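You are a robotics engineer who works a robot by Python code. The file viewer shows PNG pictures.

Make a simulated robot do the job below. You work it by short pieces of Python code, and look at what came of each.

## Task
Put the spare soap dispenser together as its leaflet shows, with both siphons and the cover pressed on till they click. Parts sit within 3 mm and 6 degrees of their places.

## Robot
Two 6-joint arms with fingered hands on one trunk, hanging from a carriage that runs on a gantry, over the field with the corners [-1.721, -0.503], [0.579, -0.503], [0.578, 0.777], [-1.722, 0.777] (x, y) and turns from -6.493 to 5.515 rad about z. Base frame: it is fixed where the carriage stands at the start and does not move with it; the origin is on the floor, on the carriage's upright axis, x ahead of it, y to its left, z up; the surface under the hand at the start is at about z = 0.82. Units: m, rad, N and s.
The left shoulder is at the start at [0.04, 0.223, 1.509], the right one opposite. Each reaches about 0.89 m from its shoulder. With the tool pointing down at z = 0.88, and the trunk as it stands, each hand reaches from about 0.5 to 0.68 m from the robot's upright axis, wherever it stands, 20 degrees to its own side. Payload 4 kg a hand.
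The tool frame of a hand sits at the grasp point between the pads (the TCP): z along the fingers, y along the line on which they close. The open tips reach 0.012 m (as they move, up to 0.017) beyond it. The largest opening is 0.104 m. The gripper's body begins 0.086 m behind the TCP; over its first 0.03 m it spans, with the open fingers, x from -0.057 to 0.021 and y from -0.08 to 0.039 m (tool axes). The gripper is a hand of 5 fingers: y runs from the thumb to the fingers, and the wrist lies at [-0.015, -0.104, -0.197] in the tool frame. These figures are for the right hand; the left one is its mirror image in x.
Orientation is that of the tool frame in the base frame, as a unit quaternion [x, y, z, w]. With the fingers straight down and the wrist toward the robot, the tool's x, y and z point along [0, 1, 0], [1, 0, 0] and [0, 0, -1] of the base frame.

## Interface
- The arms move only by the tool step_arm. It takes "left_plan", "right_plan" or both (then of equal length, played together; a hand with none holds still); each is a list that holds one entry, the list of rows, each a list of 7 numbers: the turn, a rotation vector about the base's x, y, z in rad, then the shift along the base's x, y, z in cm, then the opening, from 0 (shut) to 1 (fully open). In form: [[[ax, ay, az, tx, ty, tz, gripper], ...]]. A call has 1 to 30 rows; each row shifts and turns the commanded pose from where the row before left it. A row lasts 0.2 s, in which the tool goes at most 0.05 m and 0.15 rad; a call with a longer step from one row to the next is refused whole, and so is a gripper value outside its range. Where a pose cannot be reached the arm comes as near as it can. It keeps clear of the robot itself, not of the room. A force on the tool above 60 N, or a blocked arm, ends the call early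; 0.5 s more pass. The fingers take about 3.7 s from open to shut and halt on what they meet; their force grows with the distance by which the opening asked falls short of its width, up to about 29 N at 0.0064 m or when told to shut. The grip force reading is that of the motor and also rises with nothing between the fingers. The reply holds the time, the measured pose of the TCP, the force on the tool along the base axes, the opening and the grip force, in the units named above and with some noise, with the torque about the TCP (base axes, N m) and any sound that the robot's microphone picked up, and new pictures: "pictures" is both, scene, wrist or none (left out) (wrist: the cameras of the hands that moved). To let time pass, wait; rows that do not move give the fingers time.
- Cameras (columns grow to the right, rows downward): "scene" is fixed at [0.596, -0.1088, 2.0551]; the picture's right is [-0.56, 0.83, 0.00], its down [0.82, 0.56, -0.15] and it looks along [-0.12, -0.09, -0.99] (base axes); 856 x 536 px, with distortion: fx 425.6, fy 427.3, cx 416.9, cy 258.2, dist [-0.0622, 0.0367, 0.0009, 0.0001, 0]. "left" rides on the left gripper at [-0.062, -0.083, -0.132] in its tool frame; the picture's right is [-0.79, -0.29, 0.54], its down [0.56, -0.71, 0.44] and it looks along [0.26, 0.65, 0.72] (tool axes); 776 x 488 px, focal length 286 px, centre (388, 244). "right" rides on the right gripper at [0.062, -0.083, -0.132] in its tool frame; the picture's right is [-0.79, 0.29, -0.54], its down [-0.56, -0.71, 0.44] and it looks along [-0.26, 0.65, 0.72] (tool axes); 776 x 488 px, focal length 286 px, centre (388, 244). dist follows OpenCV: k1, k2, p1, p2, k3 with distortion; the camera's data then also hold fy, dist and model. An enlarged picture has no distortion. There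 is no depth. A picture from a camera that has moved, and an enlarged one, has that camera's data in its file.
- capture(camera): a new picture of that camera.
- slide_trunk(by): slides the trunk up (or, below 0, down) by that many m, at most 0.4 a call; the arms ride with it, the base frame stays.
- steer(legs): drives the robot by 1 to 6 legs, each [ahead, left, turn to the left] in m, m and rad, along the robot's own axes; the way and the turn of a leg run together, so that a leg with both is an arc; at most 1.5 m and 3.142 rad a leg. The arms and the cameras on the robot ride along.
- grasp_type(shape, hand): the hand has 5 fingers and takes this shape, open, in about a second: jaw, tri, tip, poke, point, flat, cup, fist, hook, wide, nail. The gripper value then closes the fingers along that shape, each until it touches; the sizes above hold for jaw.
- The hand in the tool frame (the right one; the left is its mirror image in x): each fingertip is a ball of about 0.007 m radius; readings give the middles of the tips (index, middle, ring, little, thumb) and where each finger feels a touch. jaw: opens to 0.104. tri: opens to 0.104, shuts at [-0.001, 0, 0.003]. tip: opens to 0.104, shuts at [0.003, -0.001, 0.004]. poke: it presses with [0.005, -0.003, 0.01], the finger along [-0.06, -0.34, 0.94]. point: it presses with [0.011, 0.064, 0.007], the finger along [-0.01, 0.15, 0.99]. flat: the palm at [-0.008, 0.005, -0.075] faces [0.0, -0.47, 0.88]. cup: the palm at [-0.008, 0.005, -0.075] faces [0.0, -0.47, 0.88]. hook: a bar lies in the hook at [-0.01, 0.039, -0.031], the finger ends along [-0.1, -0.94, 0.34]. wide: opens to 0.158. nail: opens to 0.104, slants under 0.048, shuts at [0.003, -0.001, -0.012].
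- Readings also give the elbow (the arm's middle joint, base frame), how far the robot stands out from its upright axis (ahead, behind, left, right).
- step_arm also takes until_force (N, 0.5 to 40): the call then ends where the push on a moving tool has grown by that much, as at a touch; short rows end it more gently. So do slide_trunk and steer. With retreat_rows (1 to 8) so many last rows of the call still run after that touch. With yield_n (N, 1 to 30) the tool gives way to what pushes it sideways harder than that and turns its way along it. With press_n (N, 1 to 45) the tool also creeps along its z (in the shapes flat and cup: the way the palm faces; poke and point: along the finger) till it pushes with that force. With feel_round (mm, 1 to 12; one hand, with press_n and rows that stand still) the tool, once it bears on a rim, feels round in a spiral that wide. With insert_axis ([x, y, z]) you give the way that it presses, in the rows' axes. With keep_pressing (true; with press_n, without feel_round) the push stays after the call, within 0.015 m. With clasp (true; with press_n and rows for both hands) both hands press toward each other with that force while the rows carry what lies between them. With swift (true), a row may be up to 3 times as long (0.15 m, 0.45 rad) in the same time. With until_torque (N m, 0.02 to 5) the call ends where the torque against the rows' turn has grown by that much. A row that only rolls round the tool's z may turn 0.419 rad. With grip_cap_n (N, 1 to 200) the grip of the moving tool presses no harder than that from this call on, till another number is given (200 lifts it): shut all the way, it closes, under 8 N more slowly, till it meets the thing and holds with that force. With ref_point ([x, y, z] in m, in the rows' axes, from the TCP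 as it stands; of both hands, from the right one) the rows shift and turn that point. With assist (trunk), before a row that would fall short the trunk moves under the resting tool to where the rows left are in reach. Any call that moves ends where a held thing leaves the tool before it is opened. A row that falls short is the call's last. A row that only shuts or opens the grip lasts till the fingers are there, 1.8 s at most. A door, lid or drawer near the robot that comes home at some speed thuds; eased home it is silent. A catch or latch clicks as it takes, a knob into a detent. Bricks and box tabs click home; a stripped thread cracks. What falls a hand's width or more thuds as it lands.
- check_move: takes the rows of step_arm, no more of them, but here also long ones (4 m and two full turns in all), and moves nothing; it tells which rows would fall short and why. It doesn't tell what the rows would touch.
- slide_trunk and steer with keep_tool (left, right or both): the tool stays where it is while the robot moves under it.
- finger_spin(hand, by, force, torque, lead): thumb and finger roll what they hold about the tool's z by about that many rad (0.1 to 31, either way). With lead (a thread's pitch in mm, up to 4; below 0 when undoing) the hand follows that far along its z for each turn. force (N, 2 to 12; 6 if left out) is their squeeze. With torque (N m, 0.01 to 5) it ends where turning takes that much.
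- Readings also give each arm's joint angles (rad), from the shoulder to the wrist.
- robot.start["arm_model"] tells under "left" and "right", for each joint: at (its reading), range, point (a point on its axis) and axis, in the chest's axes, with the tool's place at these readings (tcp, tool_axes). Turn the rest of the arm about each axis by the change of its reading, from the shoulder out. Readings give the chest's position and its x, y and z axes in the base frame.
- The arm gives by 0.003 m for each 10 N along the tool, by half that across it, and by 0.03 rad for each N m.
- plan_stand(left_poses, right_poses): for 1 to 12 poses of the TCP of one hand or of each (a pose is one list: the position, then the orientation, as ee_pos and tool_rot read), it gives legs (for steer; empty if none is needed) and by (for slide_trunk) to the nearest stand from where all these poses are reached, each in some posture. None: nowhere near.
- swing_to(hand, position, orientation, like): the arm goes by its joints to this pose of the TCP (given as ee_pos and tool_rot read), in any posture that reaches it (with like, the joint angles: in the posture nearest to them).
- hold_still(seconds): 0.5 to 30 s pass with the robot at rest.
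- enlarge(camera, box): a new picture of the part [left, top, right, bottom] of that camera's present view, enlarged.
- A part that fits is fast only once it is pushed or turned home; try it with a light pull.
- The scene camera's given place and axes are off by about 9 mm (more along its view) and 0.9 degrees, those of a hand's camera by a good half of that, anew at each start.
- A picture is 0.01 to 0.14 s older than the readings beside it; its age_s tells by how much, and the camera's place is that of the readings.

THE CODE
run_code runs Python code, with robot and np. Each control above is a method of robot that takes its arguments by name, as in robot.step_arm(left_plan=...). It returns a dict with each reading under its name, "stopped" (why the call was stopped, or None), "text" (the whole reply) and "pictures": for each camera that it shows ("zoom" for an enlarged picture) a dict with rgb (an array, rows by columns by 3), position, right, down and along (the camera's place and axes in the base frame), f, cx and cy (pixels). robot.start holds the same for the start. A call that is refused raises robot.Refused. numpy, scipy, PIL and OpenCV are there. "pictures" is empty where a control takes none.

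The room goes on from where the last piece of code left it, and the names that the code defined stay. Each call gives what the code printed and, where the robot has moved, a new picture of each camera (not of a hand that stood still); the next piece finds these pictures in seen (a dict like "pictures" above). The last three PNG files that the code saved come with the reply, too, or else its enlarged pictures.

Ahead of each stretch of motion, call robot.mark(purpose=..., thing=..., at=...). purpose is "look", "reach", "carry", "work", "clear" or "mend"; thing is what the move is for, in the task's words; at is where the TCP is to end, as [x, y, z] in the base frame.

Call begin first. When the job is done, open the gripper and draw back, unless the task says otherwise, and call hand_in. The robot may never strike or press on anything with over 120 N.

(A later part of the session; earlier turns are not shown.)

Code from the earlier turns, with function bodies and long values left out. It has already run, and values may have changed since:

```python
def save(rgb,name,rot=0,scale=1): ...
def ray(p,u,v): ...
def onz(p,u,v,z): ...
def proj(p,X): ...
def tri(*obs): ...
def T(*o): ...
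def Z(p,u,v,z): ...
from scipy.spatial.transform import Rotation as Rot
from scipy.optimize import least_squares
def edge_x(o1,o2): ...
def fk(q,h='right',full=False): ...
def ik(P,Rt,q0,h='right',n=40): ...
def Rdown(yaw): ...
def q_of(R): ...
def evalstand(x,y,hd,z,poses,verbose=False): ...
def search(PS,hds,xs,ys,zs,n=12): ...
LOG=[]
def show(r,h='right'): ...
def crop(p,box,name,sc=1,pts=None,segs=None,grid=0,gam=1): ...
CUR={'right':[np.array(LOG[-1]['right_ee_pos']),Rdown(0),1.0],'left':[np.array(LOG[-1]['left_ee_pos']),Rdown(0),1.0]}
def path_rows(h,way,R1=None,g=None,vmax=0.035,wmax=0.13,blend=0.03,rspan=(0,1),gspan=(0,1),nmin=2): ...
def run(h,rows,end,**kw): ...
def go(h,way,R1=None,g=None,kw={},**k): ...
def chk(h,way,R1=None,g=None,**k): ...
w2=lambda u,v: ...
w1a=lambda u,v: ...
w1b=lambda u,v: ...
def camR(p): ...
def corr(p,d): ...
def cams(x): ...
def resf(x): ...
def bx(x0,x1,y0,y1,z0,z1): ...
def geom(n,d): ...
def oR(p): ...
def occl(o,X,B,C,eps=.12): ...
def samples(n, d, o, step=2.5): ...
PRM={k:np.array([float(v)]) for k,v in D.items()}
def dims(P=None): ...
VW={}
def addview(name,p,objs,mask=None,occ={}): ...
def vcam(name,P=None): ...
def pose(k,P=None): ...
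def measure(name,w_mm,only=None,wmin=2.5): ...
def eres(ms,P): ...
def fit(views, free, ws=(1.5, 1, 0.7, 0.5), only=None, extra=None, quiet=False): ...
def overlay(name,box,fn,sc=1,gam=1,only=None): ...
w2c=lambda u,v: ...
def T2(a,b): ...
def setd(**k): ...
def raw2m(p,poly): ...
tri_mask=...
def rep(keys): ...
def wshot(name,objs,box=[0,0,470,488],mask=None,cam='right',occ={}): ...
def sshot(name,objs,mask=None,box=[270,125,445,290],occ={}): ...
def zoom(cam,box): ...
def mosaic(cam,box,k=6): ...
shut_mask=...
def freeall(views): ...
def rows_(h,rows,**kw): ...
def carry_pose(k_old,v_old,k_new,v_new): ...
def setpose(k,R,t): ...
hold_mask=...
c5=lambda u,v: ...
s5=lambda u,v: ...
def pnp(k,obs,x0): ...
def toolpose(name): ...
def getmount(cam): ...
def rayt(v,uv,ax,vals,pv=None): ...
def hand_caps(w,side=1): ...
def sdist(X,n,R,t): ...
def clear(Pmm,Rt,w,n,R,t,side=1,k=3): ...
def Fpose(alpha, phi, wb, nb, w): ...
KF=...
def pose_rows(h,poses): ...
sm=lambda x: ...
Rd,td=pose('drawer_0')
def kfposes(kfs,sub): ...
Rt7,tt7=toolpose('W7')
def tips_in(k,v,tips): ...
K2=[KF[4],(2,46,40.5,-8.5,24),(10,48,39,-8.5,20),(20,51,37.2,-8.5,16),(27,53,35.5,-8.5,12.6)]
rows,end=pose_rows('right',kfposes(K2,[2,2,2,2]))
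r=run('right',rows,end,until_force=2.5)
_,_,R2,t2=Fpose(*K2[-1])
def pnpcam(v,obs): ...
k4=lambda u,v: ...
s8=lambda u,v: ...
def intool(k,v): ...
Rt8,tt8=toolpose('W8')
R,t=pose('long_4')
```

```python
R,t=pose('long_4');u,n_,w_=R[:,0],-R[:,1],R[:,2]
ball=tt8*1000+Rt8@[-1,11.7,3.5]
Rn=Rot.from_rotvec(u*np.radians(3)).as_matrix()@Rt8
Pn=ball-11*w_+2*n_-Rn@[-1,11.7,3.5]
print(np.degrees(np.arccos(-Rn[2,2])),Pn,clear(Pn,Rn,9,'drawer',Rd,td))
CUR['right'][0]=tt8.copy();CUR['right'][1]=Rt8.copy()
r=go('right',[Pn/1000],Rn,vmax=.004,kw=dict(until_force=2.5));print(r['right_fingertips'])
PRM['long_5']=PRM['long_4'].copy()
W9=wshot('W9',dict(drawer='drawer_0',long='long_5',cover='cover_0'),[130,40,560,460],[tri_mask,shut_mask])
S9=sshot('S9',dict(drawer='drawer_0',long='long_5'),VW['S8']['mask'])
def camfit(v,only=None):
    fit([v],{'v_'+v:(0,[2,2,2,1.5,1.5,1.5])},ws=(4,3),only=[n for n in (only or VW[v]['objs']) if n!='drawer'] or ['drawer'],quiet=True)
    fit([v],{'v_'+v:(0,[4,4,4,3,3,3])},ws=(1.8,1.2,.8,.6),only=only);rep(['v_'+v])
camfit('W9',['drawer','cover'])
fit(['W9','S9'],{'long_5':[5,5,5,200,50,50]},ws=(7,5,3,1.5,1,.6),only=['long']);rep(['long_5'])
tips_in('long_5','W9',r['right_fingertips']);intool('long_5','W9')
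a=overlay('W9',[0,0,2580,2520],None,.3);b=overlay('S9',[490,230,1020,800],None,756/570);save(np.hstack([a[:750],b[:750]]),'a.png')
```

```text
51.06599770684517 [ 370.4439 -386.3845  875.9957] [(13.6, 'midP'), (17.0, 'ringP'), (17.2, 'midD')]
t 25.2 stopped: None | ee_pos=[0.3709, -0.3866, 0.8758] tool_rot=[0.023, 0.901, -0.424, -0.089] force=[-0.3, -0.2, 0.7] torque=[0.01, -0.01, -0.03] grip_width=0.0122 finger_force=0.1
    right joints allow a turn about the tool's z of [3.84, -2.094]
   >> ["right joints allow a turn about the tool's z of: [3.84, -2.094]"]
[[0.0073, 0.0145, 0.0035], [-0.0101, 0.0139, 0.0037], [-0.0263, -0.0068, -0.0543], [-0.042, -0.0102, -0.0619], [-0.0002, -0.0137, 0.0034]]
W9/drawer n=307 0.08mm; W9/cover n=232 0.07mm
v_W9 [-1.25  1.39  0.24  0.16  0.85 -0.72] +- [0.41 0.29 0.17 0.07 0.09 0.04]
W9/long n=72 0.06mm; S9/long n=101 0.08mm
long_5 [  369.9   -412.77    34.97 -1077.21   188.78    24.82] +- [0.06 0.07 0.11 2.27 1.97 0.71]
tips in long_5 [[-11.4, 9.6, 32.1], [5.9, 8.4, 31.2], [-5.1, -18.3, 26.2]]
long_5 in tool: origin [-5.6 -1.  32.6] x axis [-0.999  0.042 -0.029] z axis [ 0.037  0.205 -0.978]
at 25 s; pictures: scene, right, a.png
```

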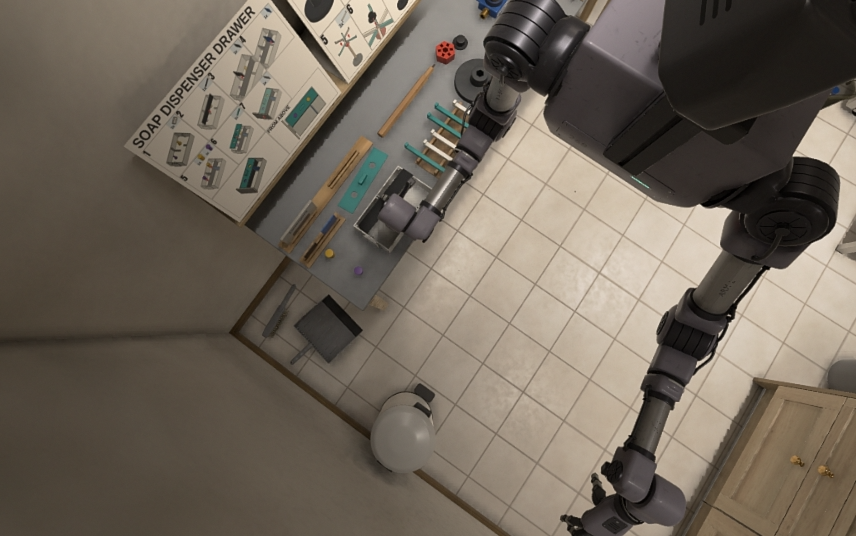

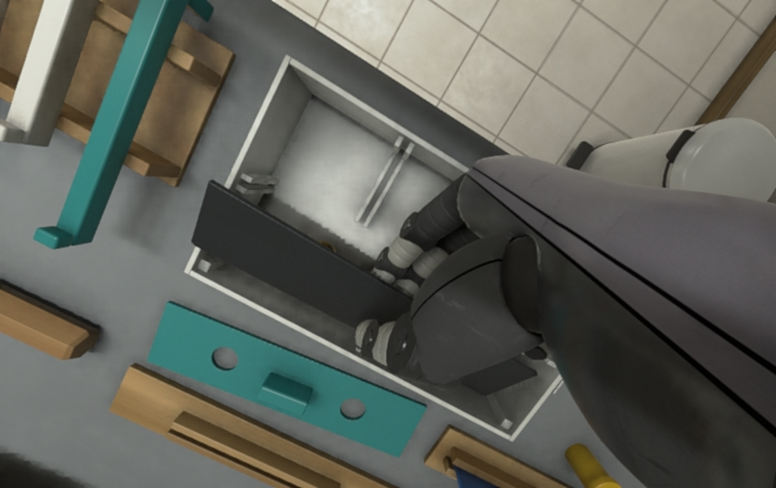

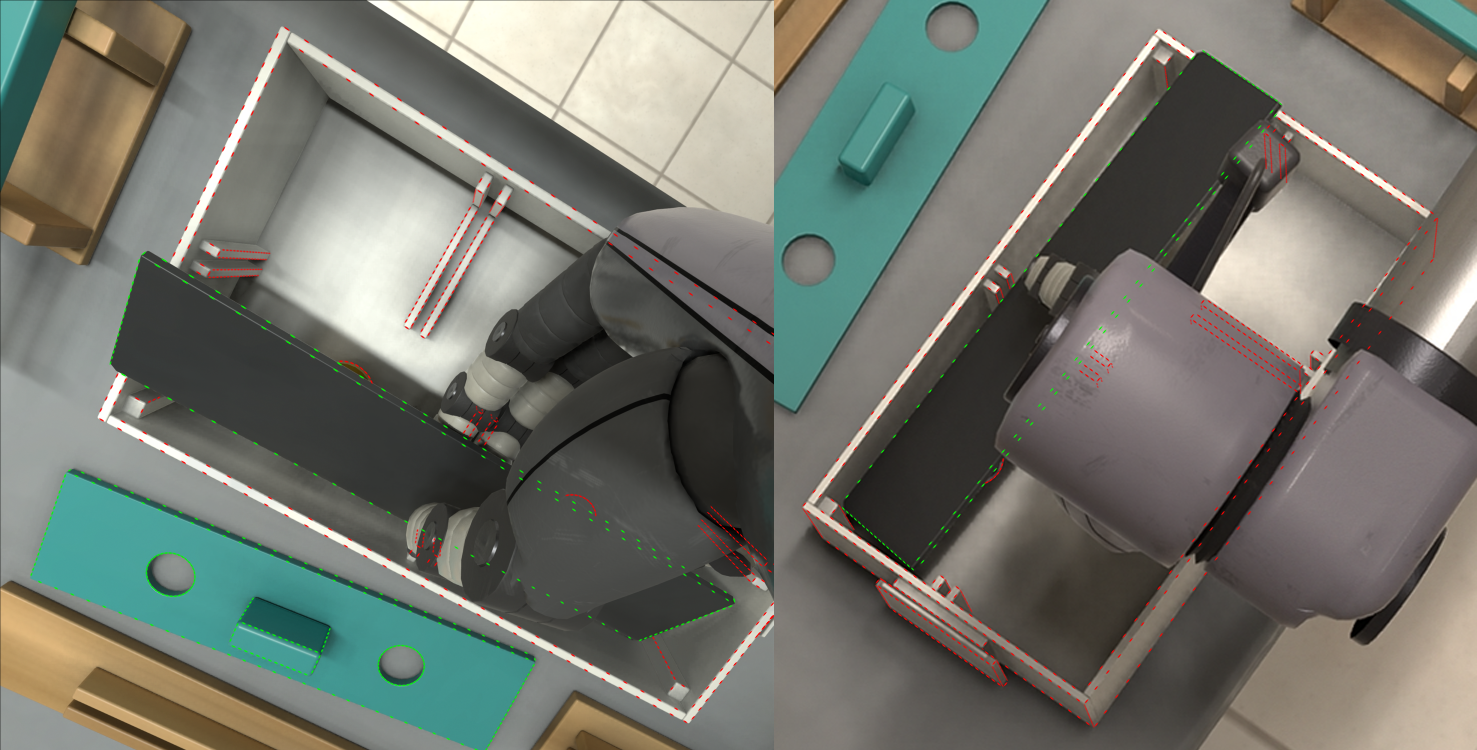

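```python
r=rows_('right',[[0,0,0,0,0,0,0]],grip_cap_n=5);print(r['right_fingertips'])
def relook(v,vprev,n,k,kprev,static,box=[130,40,560,460],mask=None,carry=False,ws=(7,5,3,1.5,1,.6),sig=[5,5,5,200,80,80],cam='right'):
    PRM[k]=PRM[kprev].copy()
    wshot(v,{**static,n:k},box,mask or [hold_mask],cam=cam)
    if carry: carry_pose(kprev,vprev,k,v)
    camfit(v,list(static))
    if carry: carry_pose(kprev,vprev,k,v)
    fit([v],{k:sig},ws=ws,only=[n]);rep([k]);intool(k,v)
relook('W10','W9','long','long_6','long_5',dict(drawer='drawer_0',cover='cover_0'))
tips_in('long_6','W10',r['right_fingertips'])
overlay('W10',[0,0,2580,2520],'a.png',.4)
```

```text
t 26.5 stopped: None | ee_pos=[0.3709, -0.3861, 0.876] tool_rot=[0.023, 0.901, -0.424, -0.089] force=[-0.5, 1.2, 0.1] torque=[0.02, -0.03, 0.04] grip_width=0.0 finger_force=4.9
    left_mean force [0.08, -0.13, -0.03]
    right_mean force [0.02, 0.11, 0.18]
    right_touch [[0.0052, 0.0006, 0.0059], [-0.01, 0.0021, 0.0045], None, None, [-0.0008, -0.0019, 0.0031]]
    right joints allow a turn about the tool's z of [3.84, -2.094]
   >> ["right joints allow a turn about the tool's z of: [3.84, -2.094]"]
[[0.006, 0.0061, 0.0041], [-0.0098, 0.0072, 0.0042], [-0.0256, -0.0067, -0.0601], [-0.0429, -0.01, -0.0641], [0.0001, -0.0073, 0.0029]]
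W10/drawer n=344 0.08mm; W10/cover n=250 0.07mm
v_W10 [-1.4   1.45  0.51  0.31  1.27 -0.49] +- [0.39 0.27 0.16 0.06 0.09 0.04]
W10/long n=33 0.05mm
long_6 [  388.7   -414.94    23.49 -1119.62   247.34    70.9 ] +- [ 1.1   1.41  2.62 22.04 15.47  4.28]
long_6 in tool: origin [-25.7   5.7  38.3] x axis [-0.996  0.084 -0.011] z axis [ 0.032  0.256 -0.966]
tips in long_6 [[-31.2, -6.0, 34.2], [-15.4, -6.1, 33.9], [-26.4, -19.6, 31.7]]
at 26 s; pictures: scene, right, a.png
```

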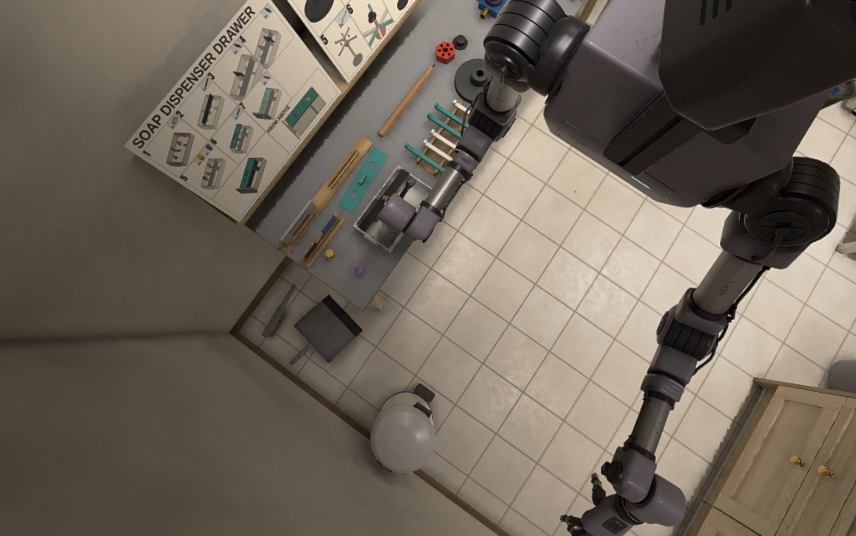

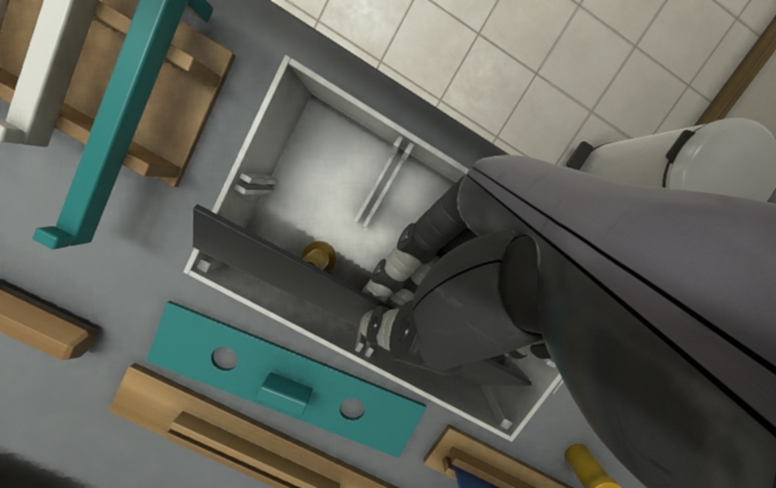

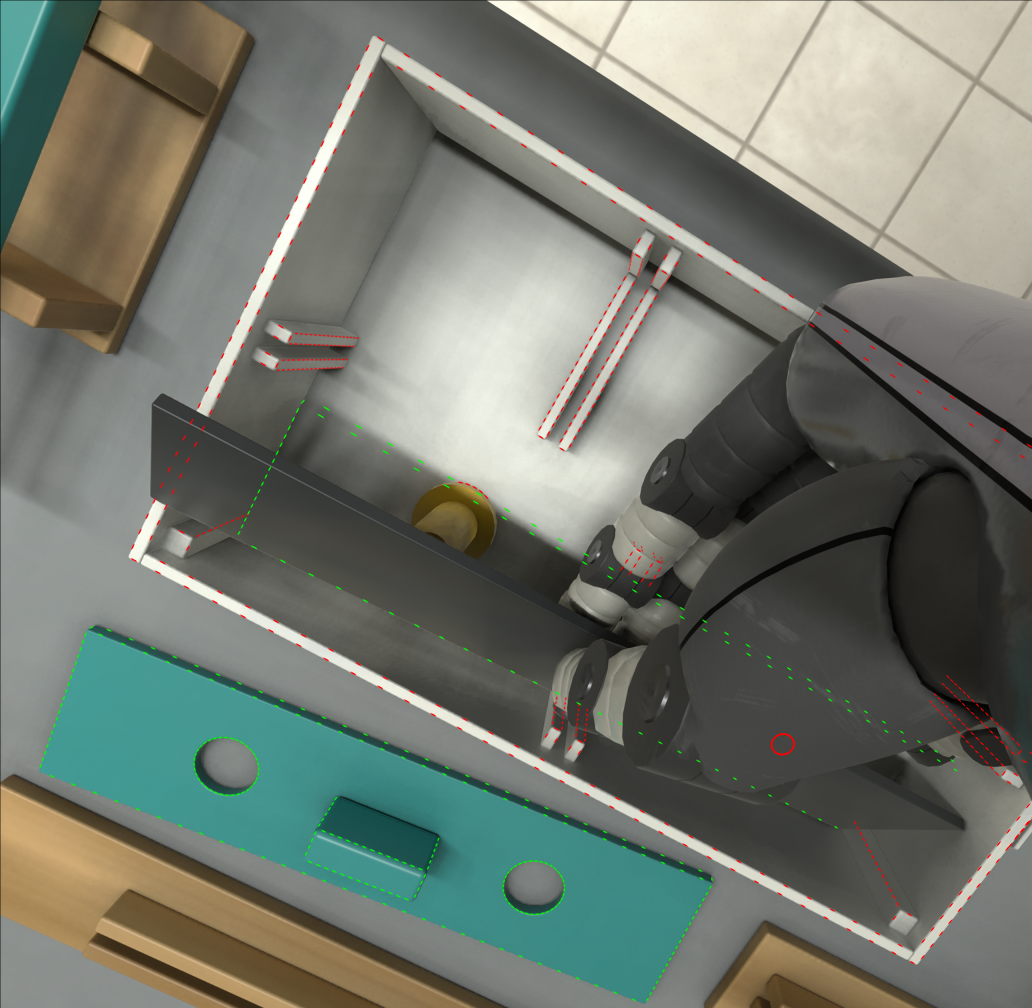

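```python
def set_intool(k,v,Rr,tr):
    Rt,tt=toolpose(v);setpose(k,Rt@Rr,Rt@np.array(tr)+tt*1000)
set_intool('long_6','W10',np.diag([-1.,1,-1]),[-5.6,0,32.6])
pnp('long_6',[('W10',[-106.6,-1.5,46],k4(151,404)),('W10',[-106.6,-1.5,0],k4(152,502)),('W10',[106.6,-1.5,46],k4(963,829))],PRM['long_6'])
S10=sshot('S10',dict(drawer='drawer_0',long='long_6'),[[s8(u-20,v-10) for u,v in [(360,400),(400,360),(520,345),(600,360),(640,200),(735,170),(790,265),(660,450),(800,560),(954,380),(954,900),(610,840),(330,630),(400,480)]]])
fit(['W10','S10'],{'long_6':[3,3,3,100,50,50]},ws=(2,1.5,1,.6),only=['long']);rep(['long_6'])
tips_in('long_6','W10',r['right_fingertips']);G=intool('long_6','W10')
R,t=pose('long_6')
for X in [[106.6,0,46],[106.6,0,0],[0,0,46],[10,0,0],[-106.6,0,46],[-106.6,0,0]]: print(X,Rd.T@(R@X+t-td))
overlay('W10',[0,800,2580,2520],'a.png',.35)
```

```text
long_6 [ 370.2515 -414.4317   27.3529 -790.5969  216.952    26.5401] 6.411937647499144e-11
W10/long n=88 0.07mm; S10/long n=109 0.08mm
long_6 [ 370.75 -412.85   28.85 -765.47  236.84   22.79] +- [0.06 0.09 0.14 1.76 2.12 0.51]
tips in long_6 [[-13.0, 7.0, 31.9], [2.8, 6.7, 31.9], [-8.3, -6.7, 34.5]]
long_6 in tool: origin [-7.1  3.5 36.6] x axis [-0.996  0.09   0.007] z axis [-0.015 -0.099 -0.995]
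[106.6, 0, 46] [107.1412 -26.7878  38.228 ]
[106.6, 0, 0] [ 98.04   -58.5488   6.2216]
[0, 0, 46] [  3.2051 -19.8109  60.8591]
[10, 0, 0] [  3.854  -52.2263  26.7297]
[-106.6, 0, 46] [-100.7311  -12.8339   83.4902]
[-106.6, 0, 0] [-109.8322  -44.5949   51.4838]
at 26 s; pictures: a.png
```

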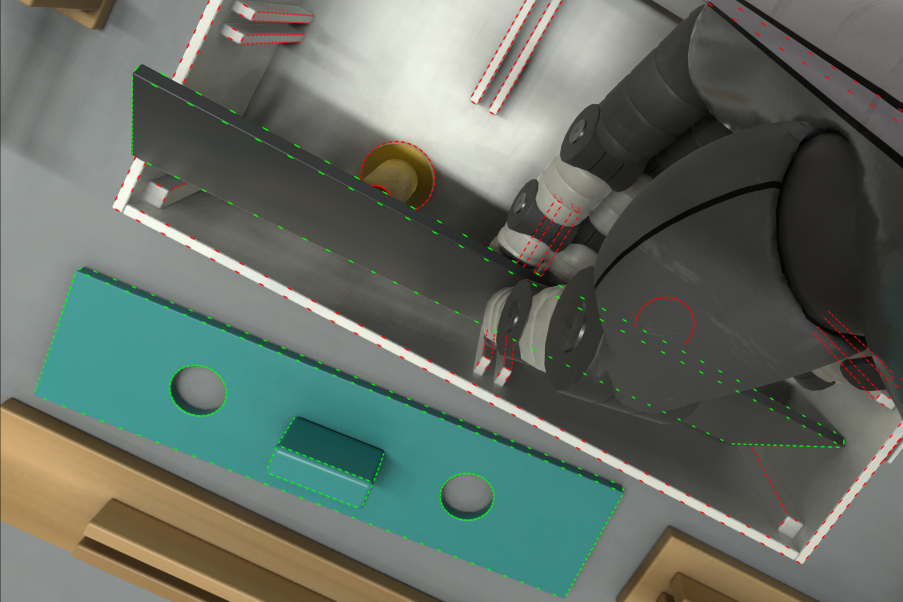

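```python
from scipy.spatial.transform import Slerp
def part_pts(n):
    B,C=geom(n,dims());out=[]
    for b in B:
        g=[np.linspace(b[i],b[3+i],max(2,int((b[3+i]-b[i])/1.5))) for i in range(3)];out.append(np.stack(np.meshgrid(*g),-1).reshape(-1,3))
    return np.vstack(out)
def obj_to_tool(Ro,to,G): Rt=Ro@G[0].T;return (to-Rt@G[1])/1000,Rt
def sync(v,h='right'):
    Rt,tt=toolpose(v);print('sync',((tt-CUR[h][0])*1000).round(1),(Rot.from_matrix(Rt@CUR[h][1].T).as_rotvec()*1000).round(1));CUR[h][0]=tt.copy();CUR[h][1]=Rt.copy()
R0o,t0o=pose('long_6');c0=t0o+R0o@[0,0,23];c1=td+Rd@[0,-4,23+57]
sl_=Slerp([0,1],Rot.from_matrix([R0o,Rd]));PP_=part_pts('long')
def lift(s):
    Ro=sl_(np.clip((s-.1)/.9,0,1)).as_matrix();c=c0+(c1-c0)*np.array([s,1-(1-s)**1.6,1-(1-s)**1.6])+[-3*np.sin(np.pi*s),0,0]
    return Ro,c-Ro@[0,0,23]
for s_ in np.linspace(0,1,11):
    Ro,to=lift(s_);X=PP_@Ro.T+to;print(round(s_,1),sdist(X,'drawer',Rd,td).min().round(1),(X[:,2].min()-td[2]).round(1),end=' | ')
sync('W10')
ps=[(*obj_to_tool(*lift(s_),G),0) for s_ in (.05,.12,.21,.3,.38)]
rows,end=pose_rows('right',ps)
r=run('right',rows,end,until_force=3);print(r['right_fingertips'])
relook('W11','W10','long','long_7','long_6',dict(drawer='drawer_0',cover='cover_0'),carry=True,ws=(4,3,1.5,1,.6))
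tips_in('long_7','W11',r['right_fingertips'])
overlay('W11',[0,0,2580,2520],'a.png',.4)
```

```text
0.0 -0.2 5.2 | 0.1 0.1 10.6 | 0.2 -0.1 16.5 | 0.3 -1.5 22.4 | 0.4 0.2 28.1 | 0.5 5.6 33.7 | 0.6 5.6 39.0 | 0.7 4.1 44.2 | 0.8 3.8 49.0 | 0.9 4.1 53.4 | 1.0 7.1 57.0 | sync [ 0.  -0.1  0.4] [-3.9  0.8 -1.1]
t 28.2 stopped: None | ee_pos=[0.3675, -0.3719, 0.8965] tool_rot=[0.033, 0.948, -0.31, -0.062] force=[-0.3, -1.1, -0.6] torque=[0.01, -0.02, 0.03] grip_width=0.0 finger_force=5.2
    right_touch [[0.006, 0.001, 0.0037], [-0.0099, 0.0008, 0.0044], None, None, [-0.0003, -0.0014, 0.0024]]
    right joints allow a turn about the tool's z of [4.189, -0.698]
   >> ["right joints allow a turn about the tool's z of: [4.189, -0.698]"]
[[0.006, 0.0061, 0.0041], [-0.0098, 0.0061, 0.0047], [-0.0273, -0.0053, -0.0643], [-0.0435, -0.0073, -0.0693], [0.0001, -0.0073, 0.0029]]
W11/drawer n=453 0.07mm; W11/cover n=193 0.06mm
v_W11 [-0.46  2.21  2.71 -0.01  0.1  -1.31] +- [0.44 0.3  0.15 0.08 0.1  0.05]
W11/long n=73 0.01mm
long_7 [ 368.86 -395.25   43.99 -675.19  108.    -81.58] +- [ 0.97  0.44  2.23 10.31  6.42  1.12]
long_7 in tool: origin [-6.4 -0.7 39.3] x axis [-1.    -0.011  0.014] z axis [-0.014  0.04  -0.999]
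tips in long_7 [[-13.0, 5.3, 35.2], [2.8, 5.4, 34.9], [-6.9, -8.1, 36.0]]
at 28 s; pictures: scene, right, a.png
```

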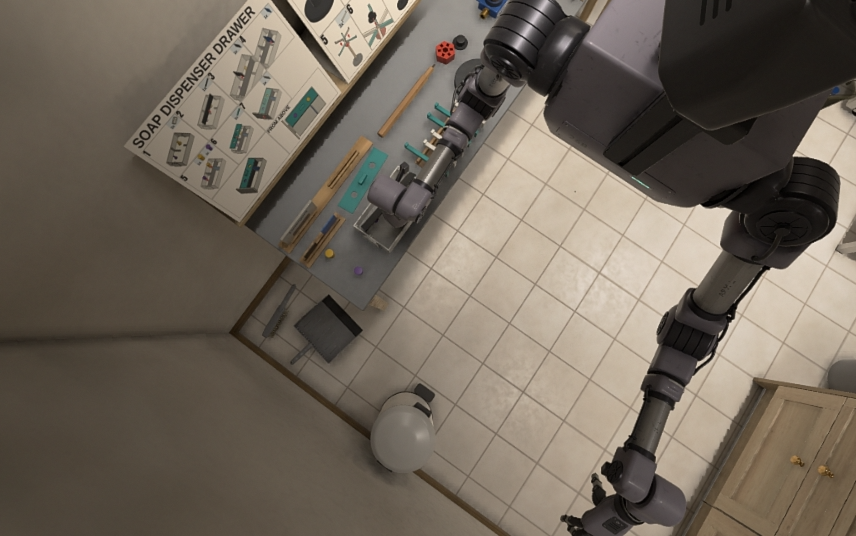

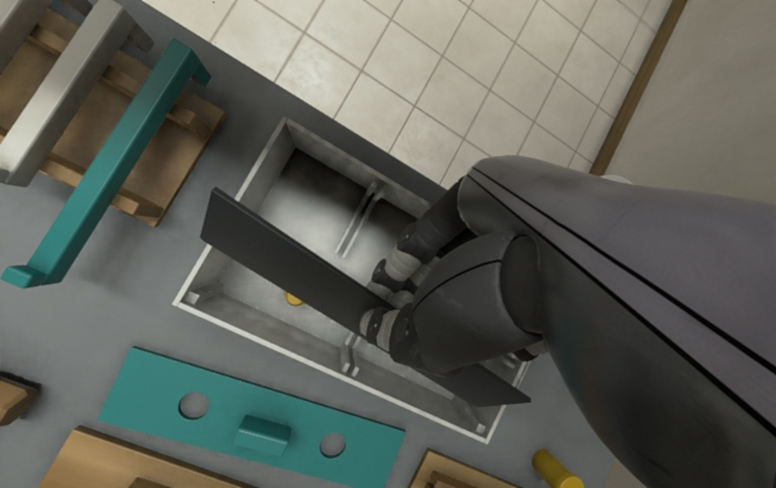

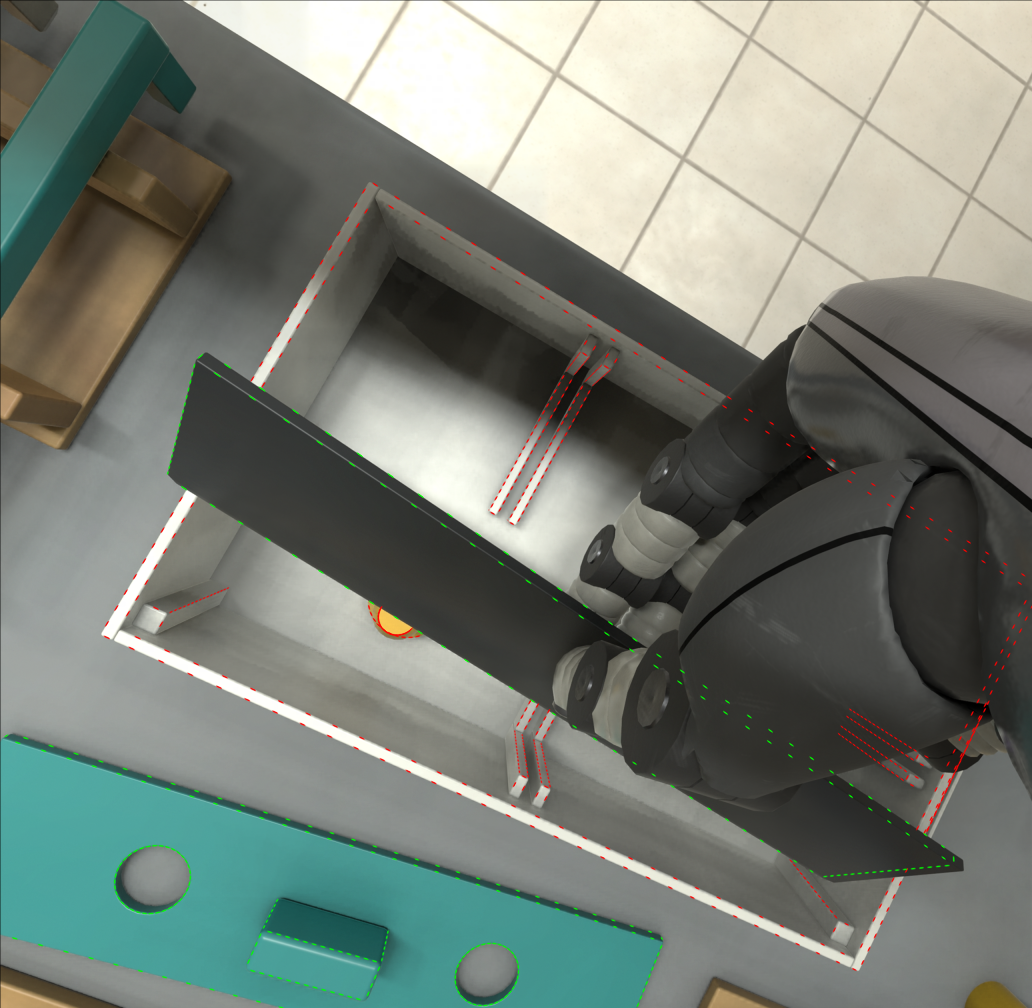

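```python
pnp('long_7',[('W11',[-106.6,-1.5,46],k4(196,359)),('W11',[-106.6,-1.5,0],k4(168,479)),('W11',[106.6,-1.5,46],k4(964,871))],PRM['long_7'])
fit(['W11'],{'long_7':[3,3,3,100,50,50]},ws=(2,1.5,1,.6),only=['long']);rep(['long_7'])
tips_in('long_7','W11',r['right_fingertips']);G=intool('long_7','W11')
sync('W11')
R0o,t0o=pose('long_7');c0=t0o+R0o@[0,0,23];c1=td+Rd@[0,-4,23+55]
sl_=Slerp([0,1],Rot.from_matrix([R0o,Rd]))
def lift(s):
    Ro=sl_(s).as_matrix();c=c0+(c1-c0)*np.array([s**2,s,1-(1-s)**2])
    return Ro,c-Ro@[0,0,23]
mn=[]
for s_ in np.linspace(0,1,11):
    Ro,to=lift(s_);X=PP_@Ro.T+to;mn.append(sdist(X,'drawer',Rd,td).min().round(1))
print(mn)
if min(mn)>1.5:
    ps=[(*obj_to_tool(*lift(s_),G),0) for s_ in (.08,.23,.41,.59,.77,.92,1)]
    rows,end=pose_rows('right',ps)
    robot.mark(purpose='carry',thing='long dividing wall',at=[0.370,-0.365,0.861])
    r=run('right',rows,end);print(r['right_fingertips'])
    relook('W12','W11','long','long_8','long_7',dict(drawer='drawer_0'),box=[60,100,560,488],carry=True,ws=(3,2,1.5,1,.6))
    tips_in('long_8','W12',r['right_fingertips'])
    S12=sshot('S12',dict(drawer='drawer_0',long='long_8'))
    overlay('W12',[0,0,3000,2520],'a.png',.4);overlay('S12',[490,230,1020,800],'b.png',1.6)
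```

```text
long_7 [ 369.6679 -395.2288   45.457  -678.345    96.2373  -84.9129] 3.456079866737127e-11
W11/long n=95 0.06mm
long_7 [ 369.83 -394.87   46.34 -667.16  105.69  -82.8 ] +- [0.13 0.08 0.26 2.46 4.54 0.93]
tips in long_7 [[-13.6, 6.6, 33.0], [2.2, 6.8, 32.6], [-7.6, -6.7, 33.8]]
long_7 in tool: origin [-7.1 -1.8 37. ] x axis [-1.    -0.012  0.012] z axis [-0.013  0.032 -0.999]
sync [ 0.4  1.1 -0.4] [ 4.5 -0.2 -4.7]
[np.float64(5.4), np.float64(5.7), np.float64(5.7), np.float64(5.5), np.float64(5.2), np.float64(4.6), np.float64(4.0), np.float64(3.2), np.float64(3.0), np.float64(3.8), np.float64(5.1)]
t 30.0 stopped: None | ee_pos=[0.3674, -0.3657, 0.9115] tool_rot=[-0.006, 1.0, 0.014, 0.008] force=[0.5, 0.5, 0.8] torque=[-0.02, -0.01, 0.02] grip_width=0.0 finger_force=4.3
    right_touch [[0.0057, 0.0005, 0.004], [-0.0108, 0.0011, 0.0044], None, None, [-0.0005, -0.0013, 0.0031]]
    right joints allow a turn about the tool's z of [4.014, -0.873]
   >> ["right joints allow a turn about the tool's z of: [4.014, -0.873]"]
[[0.006, 0.0061, 0.0041], [-0.0098, 0.0061, 0.0047], [-0.0273, -0.0053, -0.0643], [-0.0435, -0.0073, -0.0693], [0.0001, -0.0073, 0.0029]]
W12/drawer n=656 0.07mm
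v_W12 [-1.4  -2.57 -0.16  0.71 -0.41  0.3 ] +- [0.48 0.59 0.3  0.13 0.1  0.06]
W12/long n=97 0.08mm
long_8 [ 376.33 -366.84   54.53  -29.58   -3.05   -9.78] +- [0.11 0.12 0.24 2.28 3.57 2.17]
long_8 in tool: origin [-7.1 -2.6 37. ] x axis [-1.    -0.023  0.01 ] z axis [-0.011  0.057 -0.998]
tips in long_8 [[-13.6, 6.5, 33.2], [2.2, 6.9, 32.8], [-7.4, -6.8, 33.7]]
at 30 s; pictures: scene, right, a.png, b.png
```

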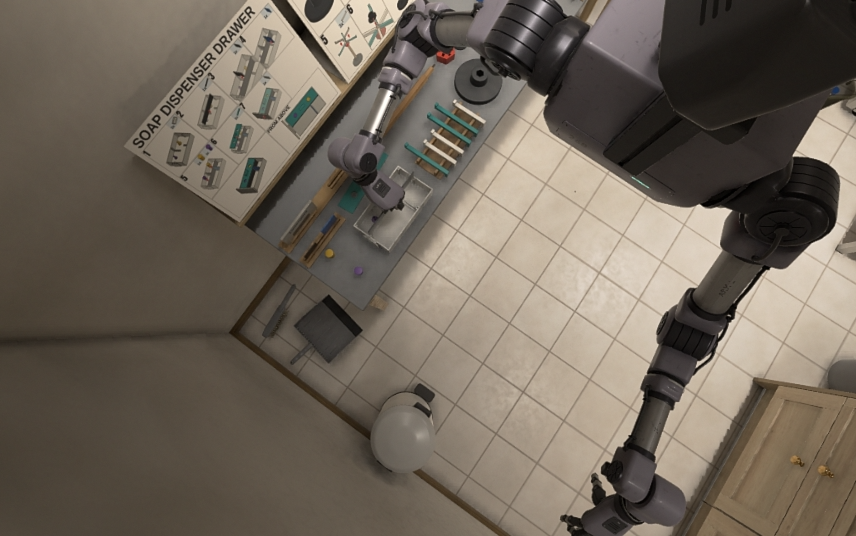

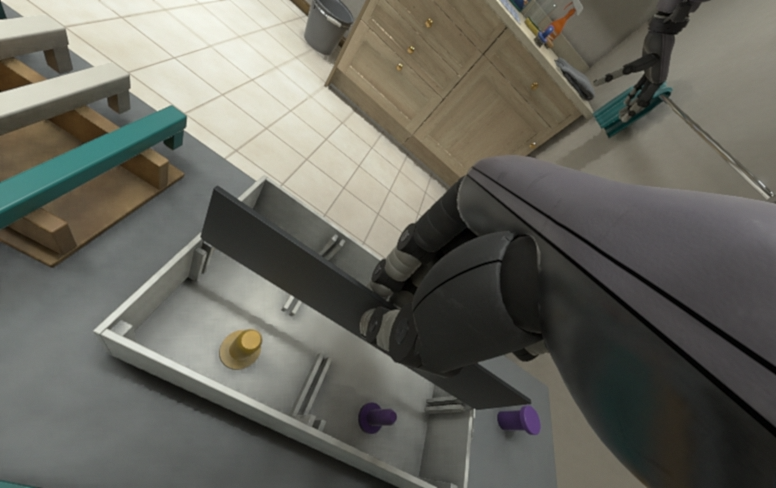

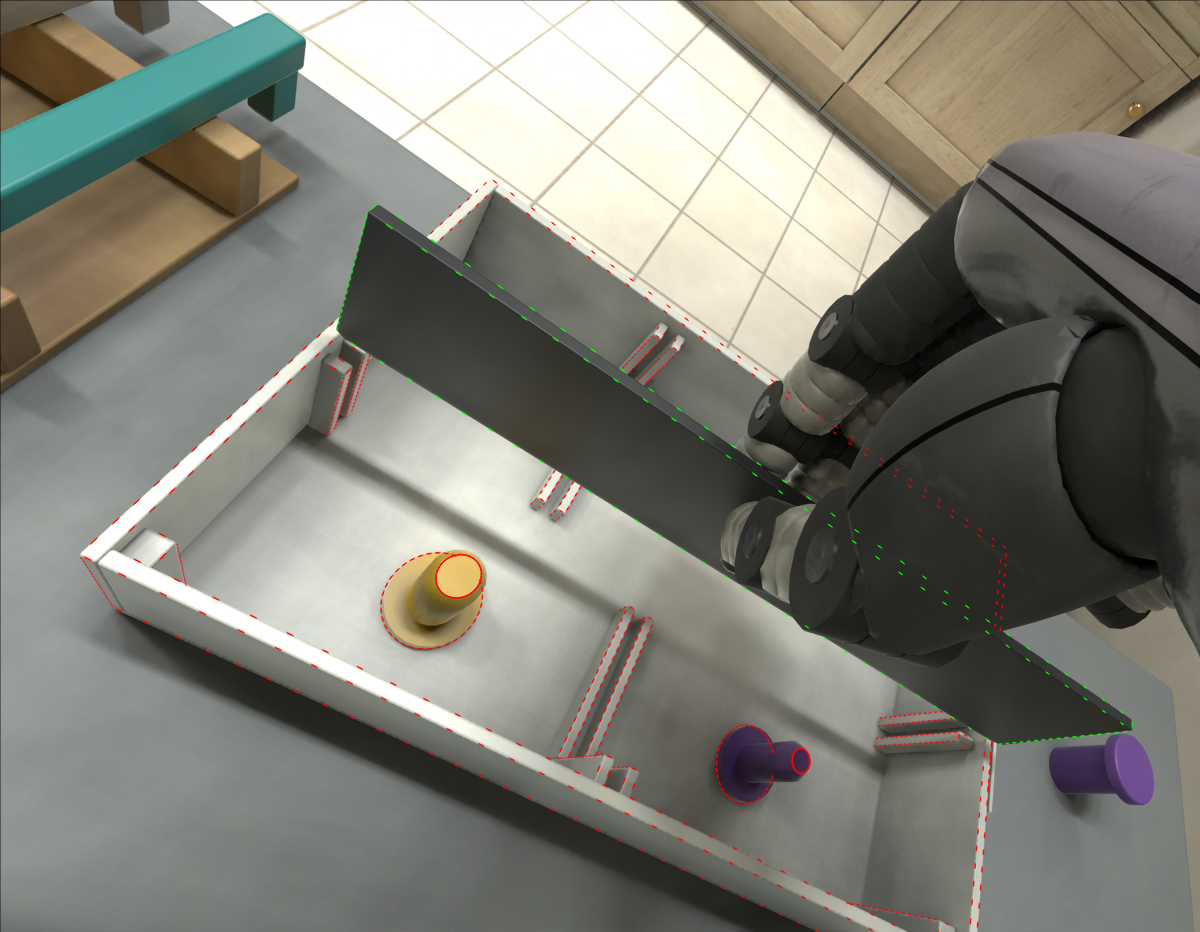

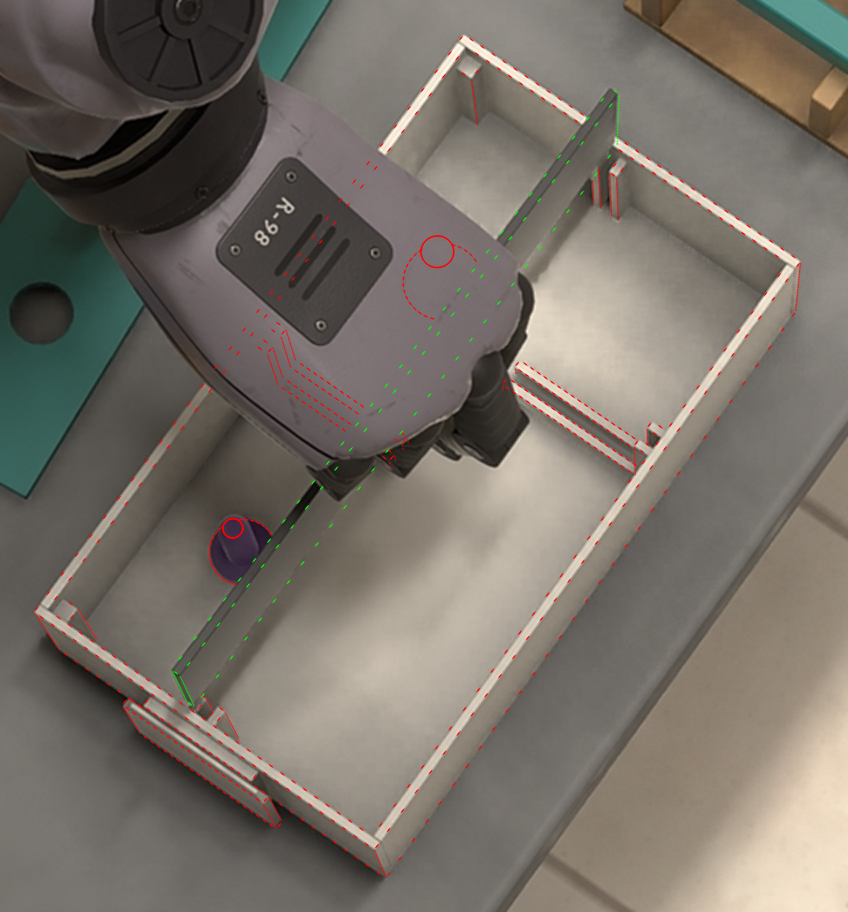

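```python
print(LOG[-1]['right_elbow'],LOG[-1]['right_joint angles'])
s6=lambda u,v:(490+u/1.6,230+v/1.6)
m12=[[s6(u,v) for u,v in [(0,0),(280,0),(275,70),(390,135),(520,255),(545,300),(525,370),(540,430),(500,480),(410,490),(340,510),(200,390),(90,240),(0,150)]]]
VW['S12']['mask']=m12
fit(['W12','S12'],{'long_8':[3,3,3,100,50,50]},ws=(1,.6),only=['long']);rep(['long_8'])
def indrawer(k,pts,dk='drawer_0'):
    Rd,td=pose(dk);R,t=pose(k);print(k,'in drawer:',[(Rd.T@(R@np.array(X)+t-td)).round(2).tolist() for X in pts],'rot',(Rot.from_matrix(Rd.T@R).as_rotvec()*1000).round(1))
LP=[[106.6,0,0],[-106.6,0,0],[0,0,46]]
indrawer('long_8',LP)
G=intool('long_8','W12');sync('W12')
Pn,Rn=obj_to_tool(Rd,td+Rd@[0,-4.05,47],G)
r=go('right',[Pn],Rn,vmax=.004,kw=dict(until_force=3))
relook('W13','W12','long','long_9','long_8',dict(drawer='drawer_0'),box=[60,100,560,488],carry=True,ws=(2,1.5,1,.6))
S13=sshot('S13',dict(drawer='drawer_0',long='long_9'),m12)
fit(['W13','S13'],{'long_9':[3,3,3,100,50,50]},ws=(1,.6));indrawer('long_9',LP)
def around(v,X,h=150,sc=1,gam=.8):
    uv=proj(vcam(v),np.array(X)/1000);H_,W_=VW[v]['p']['rgb'].shape[:2];u0=int(np.clip(uv[0],h,W_-h));v0=int(np.clip(uv[1],h,H_-h))
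    return overlay(v,[u0-h,v0-h,u0+h,v0+h],None,sc,gam)
dw=lambda X:td+Rd@np.array(X,float)
save(np.hstack([around('W13',dw([-104,-4,45])),around('W13',dw([104,-4,45])),around('S13',dw([-104,-4,45]),50,3),around('S13',dw([104,-4,45]),50,3)]),'a.png')
```

```text
[0.0889, -0.4615, 1.2379] [-0.426, 0.763, 0.0, 1.827, 1.401, -1.271, -1.599]
W12/long n=97 0.09mm; S12/long n=104 0.18mm
long_8 [ 376.43 -367.04   54.71  -32.12    0.21   -7.55] +- [0.04 0.07 0.08 1.84 1.   0.49]
long_8 in drawer: [[106.46, -6.77, 54.68], [-106.73, -4.77, 54.73], [-0.12, -4.29, 100.68]] rot [-32.1   0.4  -9.3]
long_8 in tool: origin [-7.1 -2.8 36.8] x axis [-1.    -0.021  0.013] z axis [-0.014  0.059 -0.998]
sync [-0.2 -0.6 -0.5] [-4.7 -0.8 -1. ]
t 30.9 stopped: None | ee_pos=[0.3682, -0.3655, 0.9056] tool_rot=[-0.011, 0.999, 0.031, 0.008] force=[-0.9, -0.5, 0.5] torque=[-0.02, 0.0, 0.01] grip_width=0.0 finger_force=4.9
    right_touch [[0.006, 0.0004, 0.0035], [-0.0097, -0.0009, 0.0035], None, None, [0.0, -0.0037, 0.0034]]
    right joints allow a turn about the tool's z of [4.014, -0.873]
   >> ["right joints allow a turn about the tool's z of: [4.014, -0.873]"]
W13/drawer n=606 0.07mm
v_W13 [-3.51 -0.38 -0.51  1.32 -0.5   0.57] +- [0.47 0.63 0.32 0.14 0.1  0.06]
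W13/long n=75 0.02mm
long_9 [ 375.96 -362.97   44.36    5.37  -24.56  -34.73] +- [0.68 1.04 1.98 9.44 5.35 3.7 ]
long_9 in tool: origin [-6.5 -1.  40.3] x axis [-0.998 -0.055 -0.011] z axis [ 0.008  0.058 -0.998]
W13/drawer n=612 0.07mm; W13/long n=81 0.05mm; S13/drawer n=623 0.11mm; S13/long n=66 0.36mm
long_9 in drawer: [[106.15, -5.73, 47.19], [-106.87, 1.77, 42.45], [-1.4, -2.23, 90.81]] rot [  5.8 -22.4 -35.1]
at 31 s; pictures: scene, right, a.png
```

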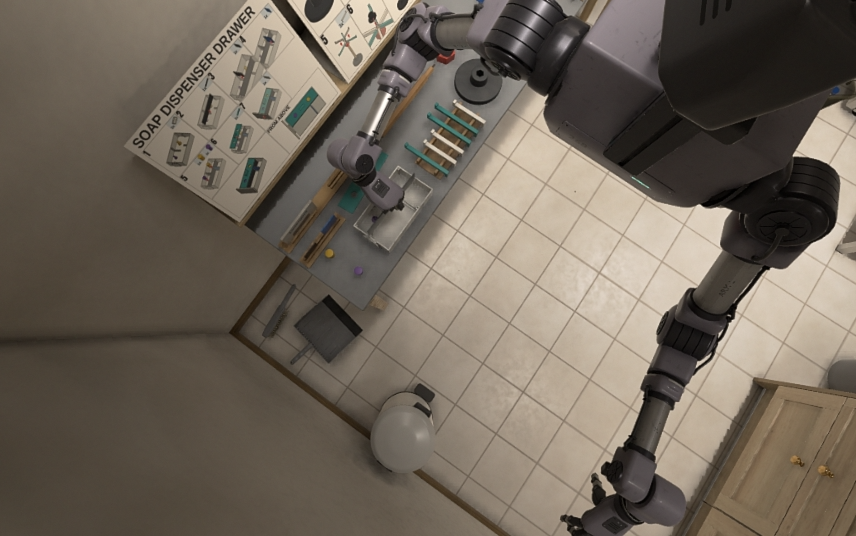

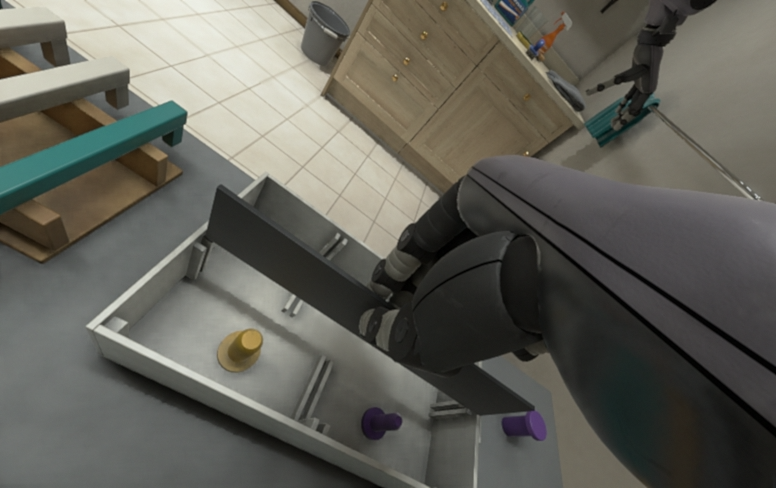

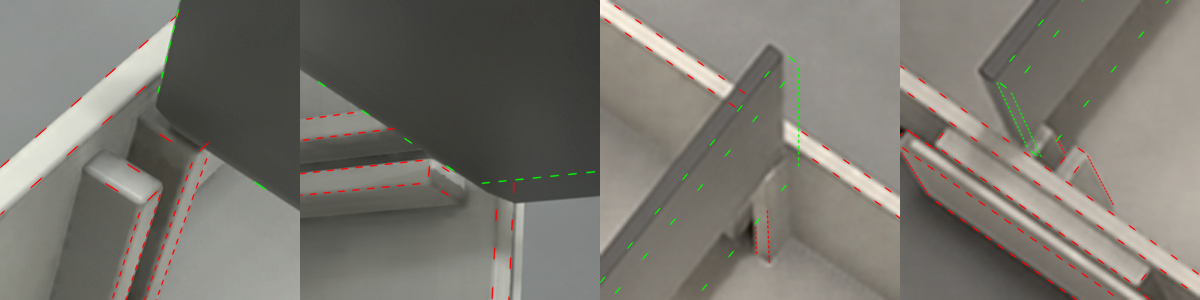

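```python
def score(views,n,w=.6):
    ms=[m for v in views for m in measure(v,w,[n],wmin=1.5)]
    return sum((m['w']*np.exp(-.5*(r/2)**2)).sum() for m,r in zip(ms,eres(ms,PRM))) if ms else 0
def robustfit(views,n,k,sig=(1,1.5,1.5,40,20,20),tries=12,seed=0,ws=(3,2,1.2,.7)):
    rng=np.random.default_rng(seed);x0=PRM[k].copy();best=[]
    for i in range(tries):
        PRM[k]=x0+(rng.normal(size=6)*sig if i else 0)
        try: fit(views,{k:(x0,np.array(sig)*3)},ws=ws,only=[n],quiet=True);best.append((score(views,n),PRM[k].copy()))
        except Exception as e: pass
    best.sort(key=lambda b:-b[0]);PRM[k]=best[0][1];print('scores',[round(b[0]) for b in best])
    fit(views,{k:np.array(sig)*3},ws=(.6,.5),only=[n])
carry_pose('long_8','W12','long_9','W13');indrawer('long_9',LP)
robustfit(['W13','S13'],'long','long_9');indrawer('long_9',LP);intool('long_9','W13');print(r['right_fingertips']);tips_in('long_9','W13',r['right_fingertips'])
save(np.hstack([around('W13',dw([-104,-4,45])),around('W13',dw([104,-4,45])),around('S13',dw([-104,-4,45]),50,3),around('S13',dw([104,-4,45]),50,3)]),'a.png')
```

```text
long_9 in drawer: [[106.61, -3.8, 47.98], [-106.59, -3.64, 47.46], [-0.1, -3.85, 93.72]] rot [ 2.9 -2.4 -0.7]
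scores [78, 78, 78, 78, 59, 58, 58, 48, 48, 48, 39, 29]
W13/long n=100 0.10mm; S13/long n=103 0.22mm
long_9 in drawer: [[107.09, -7.56, 50.28], [-105.92, -0.01, 45.52], [-0.47, -4.48, 93.88]] rot [ 15.5 -22.6 -35.3]
long_9 in tool: origin [-7.7 -2.8 36.7] x axis [-0.999 -0.054 -0.009] z axis [ 0.006  0.047 -0.999]
[[0.006, 0.0061, 0.0041], [-0.0103, 0.0057, 0.003], [-0.0273, -0.0053, -0.0643], [-0.0435, -0.0073, -0.0693], [0.0001, -0.0073, 0.0029]]
tips in long_9 [[-13.9, 6.7, 33.0], [2.4, 7.1, 34.0], [-7.3, -6.4, 33.6]]
at 31 s; pictures: a.png
```

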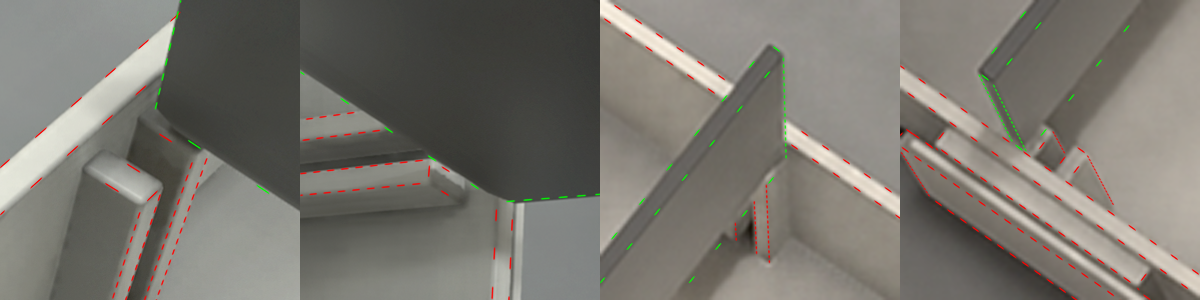

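```python
G=intool('long_9','W13');sync('W13')
def dpose(p,rv=(0,0,0)): return Rd@Rot.from_rotvec(np.array(rv)/1000).as_matrix(),dw(p)
ps=[(*obj_to_tool(*dpose(p,rv),G),0) for p,rv in [([.3,-3.9,48.1],[8,-23,-17]),([.1,-4.05,47.8],[0,-23,1]),([.1,-4.05,47],[0,-23,1]),([.1,-4.05,45],[0,-23,1])]]
rows,end=pose_rows('right',ps);r=run('right',rows,end,until_force=3);print(r['right_fingertips'])
def look2(i,n,k,kprev,vprev,smask,pts,box=[60,100,560,488],static=dict(drawer='drawer_0'),cam='right',mask=None,tries=8,sig=(1,1.5,1.5,40,20,20)):
    v,s_='W%d'%i,'S%d'%i
    wshot(v,{**static,n:k},box,mask or [hold_mask],cam=cam);carry_pose(kprev,vprev,k,v)
    sshot(s_,{**static,n:k},smask,box=[335,150,450,275] if 0 else [270,125,445,290])
    camfit(v,list(static));carry_pose(kprev,vprev,k,v)
    robustfit([v,s_],n,k,tries=tries,sig=sig);indrawer(k,pts,static['drawer']);return intool(k,v)
G=look2(14,'long','long_10','long_9','W13',m12,LP)
def ends(i): save(np.hstack([around('W%d'%i,dw([-104,-4,45])),around('W%d'%i,dw([104,-4,45])),around('S%d'%i,dw([-104,-4,45]),50,3),around('S%d'%i,dw([104,-4,45]),50,3)]),'a.png')
ends(14)
```

```text
long_9 in tool: origin [-7.7 -2.8 36.7] x axis [-0.999 -0.054 -0.009] z axis [ 0.006  0.047 -0.999]
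sync [-0.1  0.2  0.7] [ 2.9 -2.4 -0.7]
t 32.1 stopped: None | ee_pos=[0.3684, -0.365, 0.9026] tool_rot=[-0.03, 0.999, 0.023, 0.008] force=[0.0, -1.1, -0.8] torque=[0.01, -0.01, 0.02] grip_width=0.0 finger_force=4.8
    right_touch [[0.0058, 0.0012, 0.0042], [-0.01, -0.0006, 0.003], None, None, [-0.0003, -0.0018, 0.0033]]
    right joints allow a turn about the tool's z of [4.014, -0.873]
   >> ["right joints allow a turn about the tool's z of: [4.014, -0.873]"]
[[0.006, 0.0061, 0.0041], [-0.0105, 0.0065, 0.0038], [-0.0273, -0.0053, -0.0643], [-0.0435, -0.0073, -0.0693], [0.0001, -0.0073, 0.0029]]
W14/drawer n=608 0.06mm
v_W14 [-1.21  0.   -1.41  0.7  -1.11 -0.66] +- [0.47 0.59 0.31 0.13 0.1  0.05]
scores [74, 74, 74, 74, 74, 74, 74, 68]
W14/long n=97 0.08mm; S14/long n=101 0.21mm
long_10 in drawer: [[107.04, -3.26, 47.98], [-106.04, -4.42, 40.95], [-1.02, -4.05, 90.44]] rot [  4.5 -33.    5.5]
long_10 in tool: origin [-8.2 -2.5 36.7] x axis [-0.998 -0.052 -0.019] z axis [ 0.017  0.041 -0.999]
at 32 s; pictures: scene, right, a.png
```

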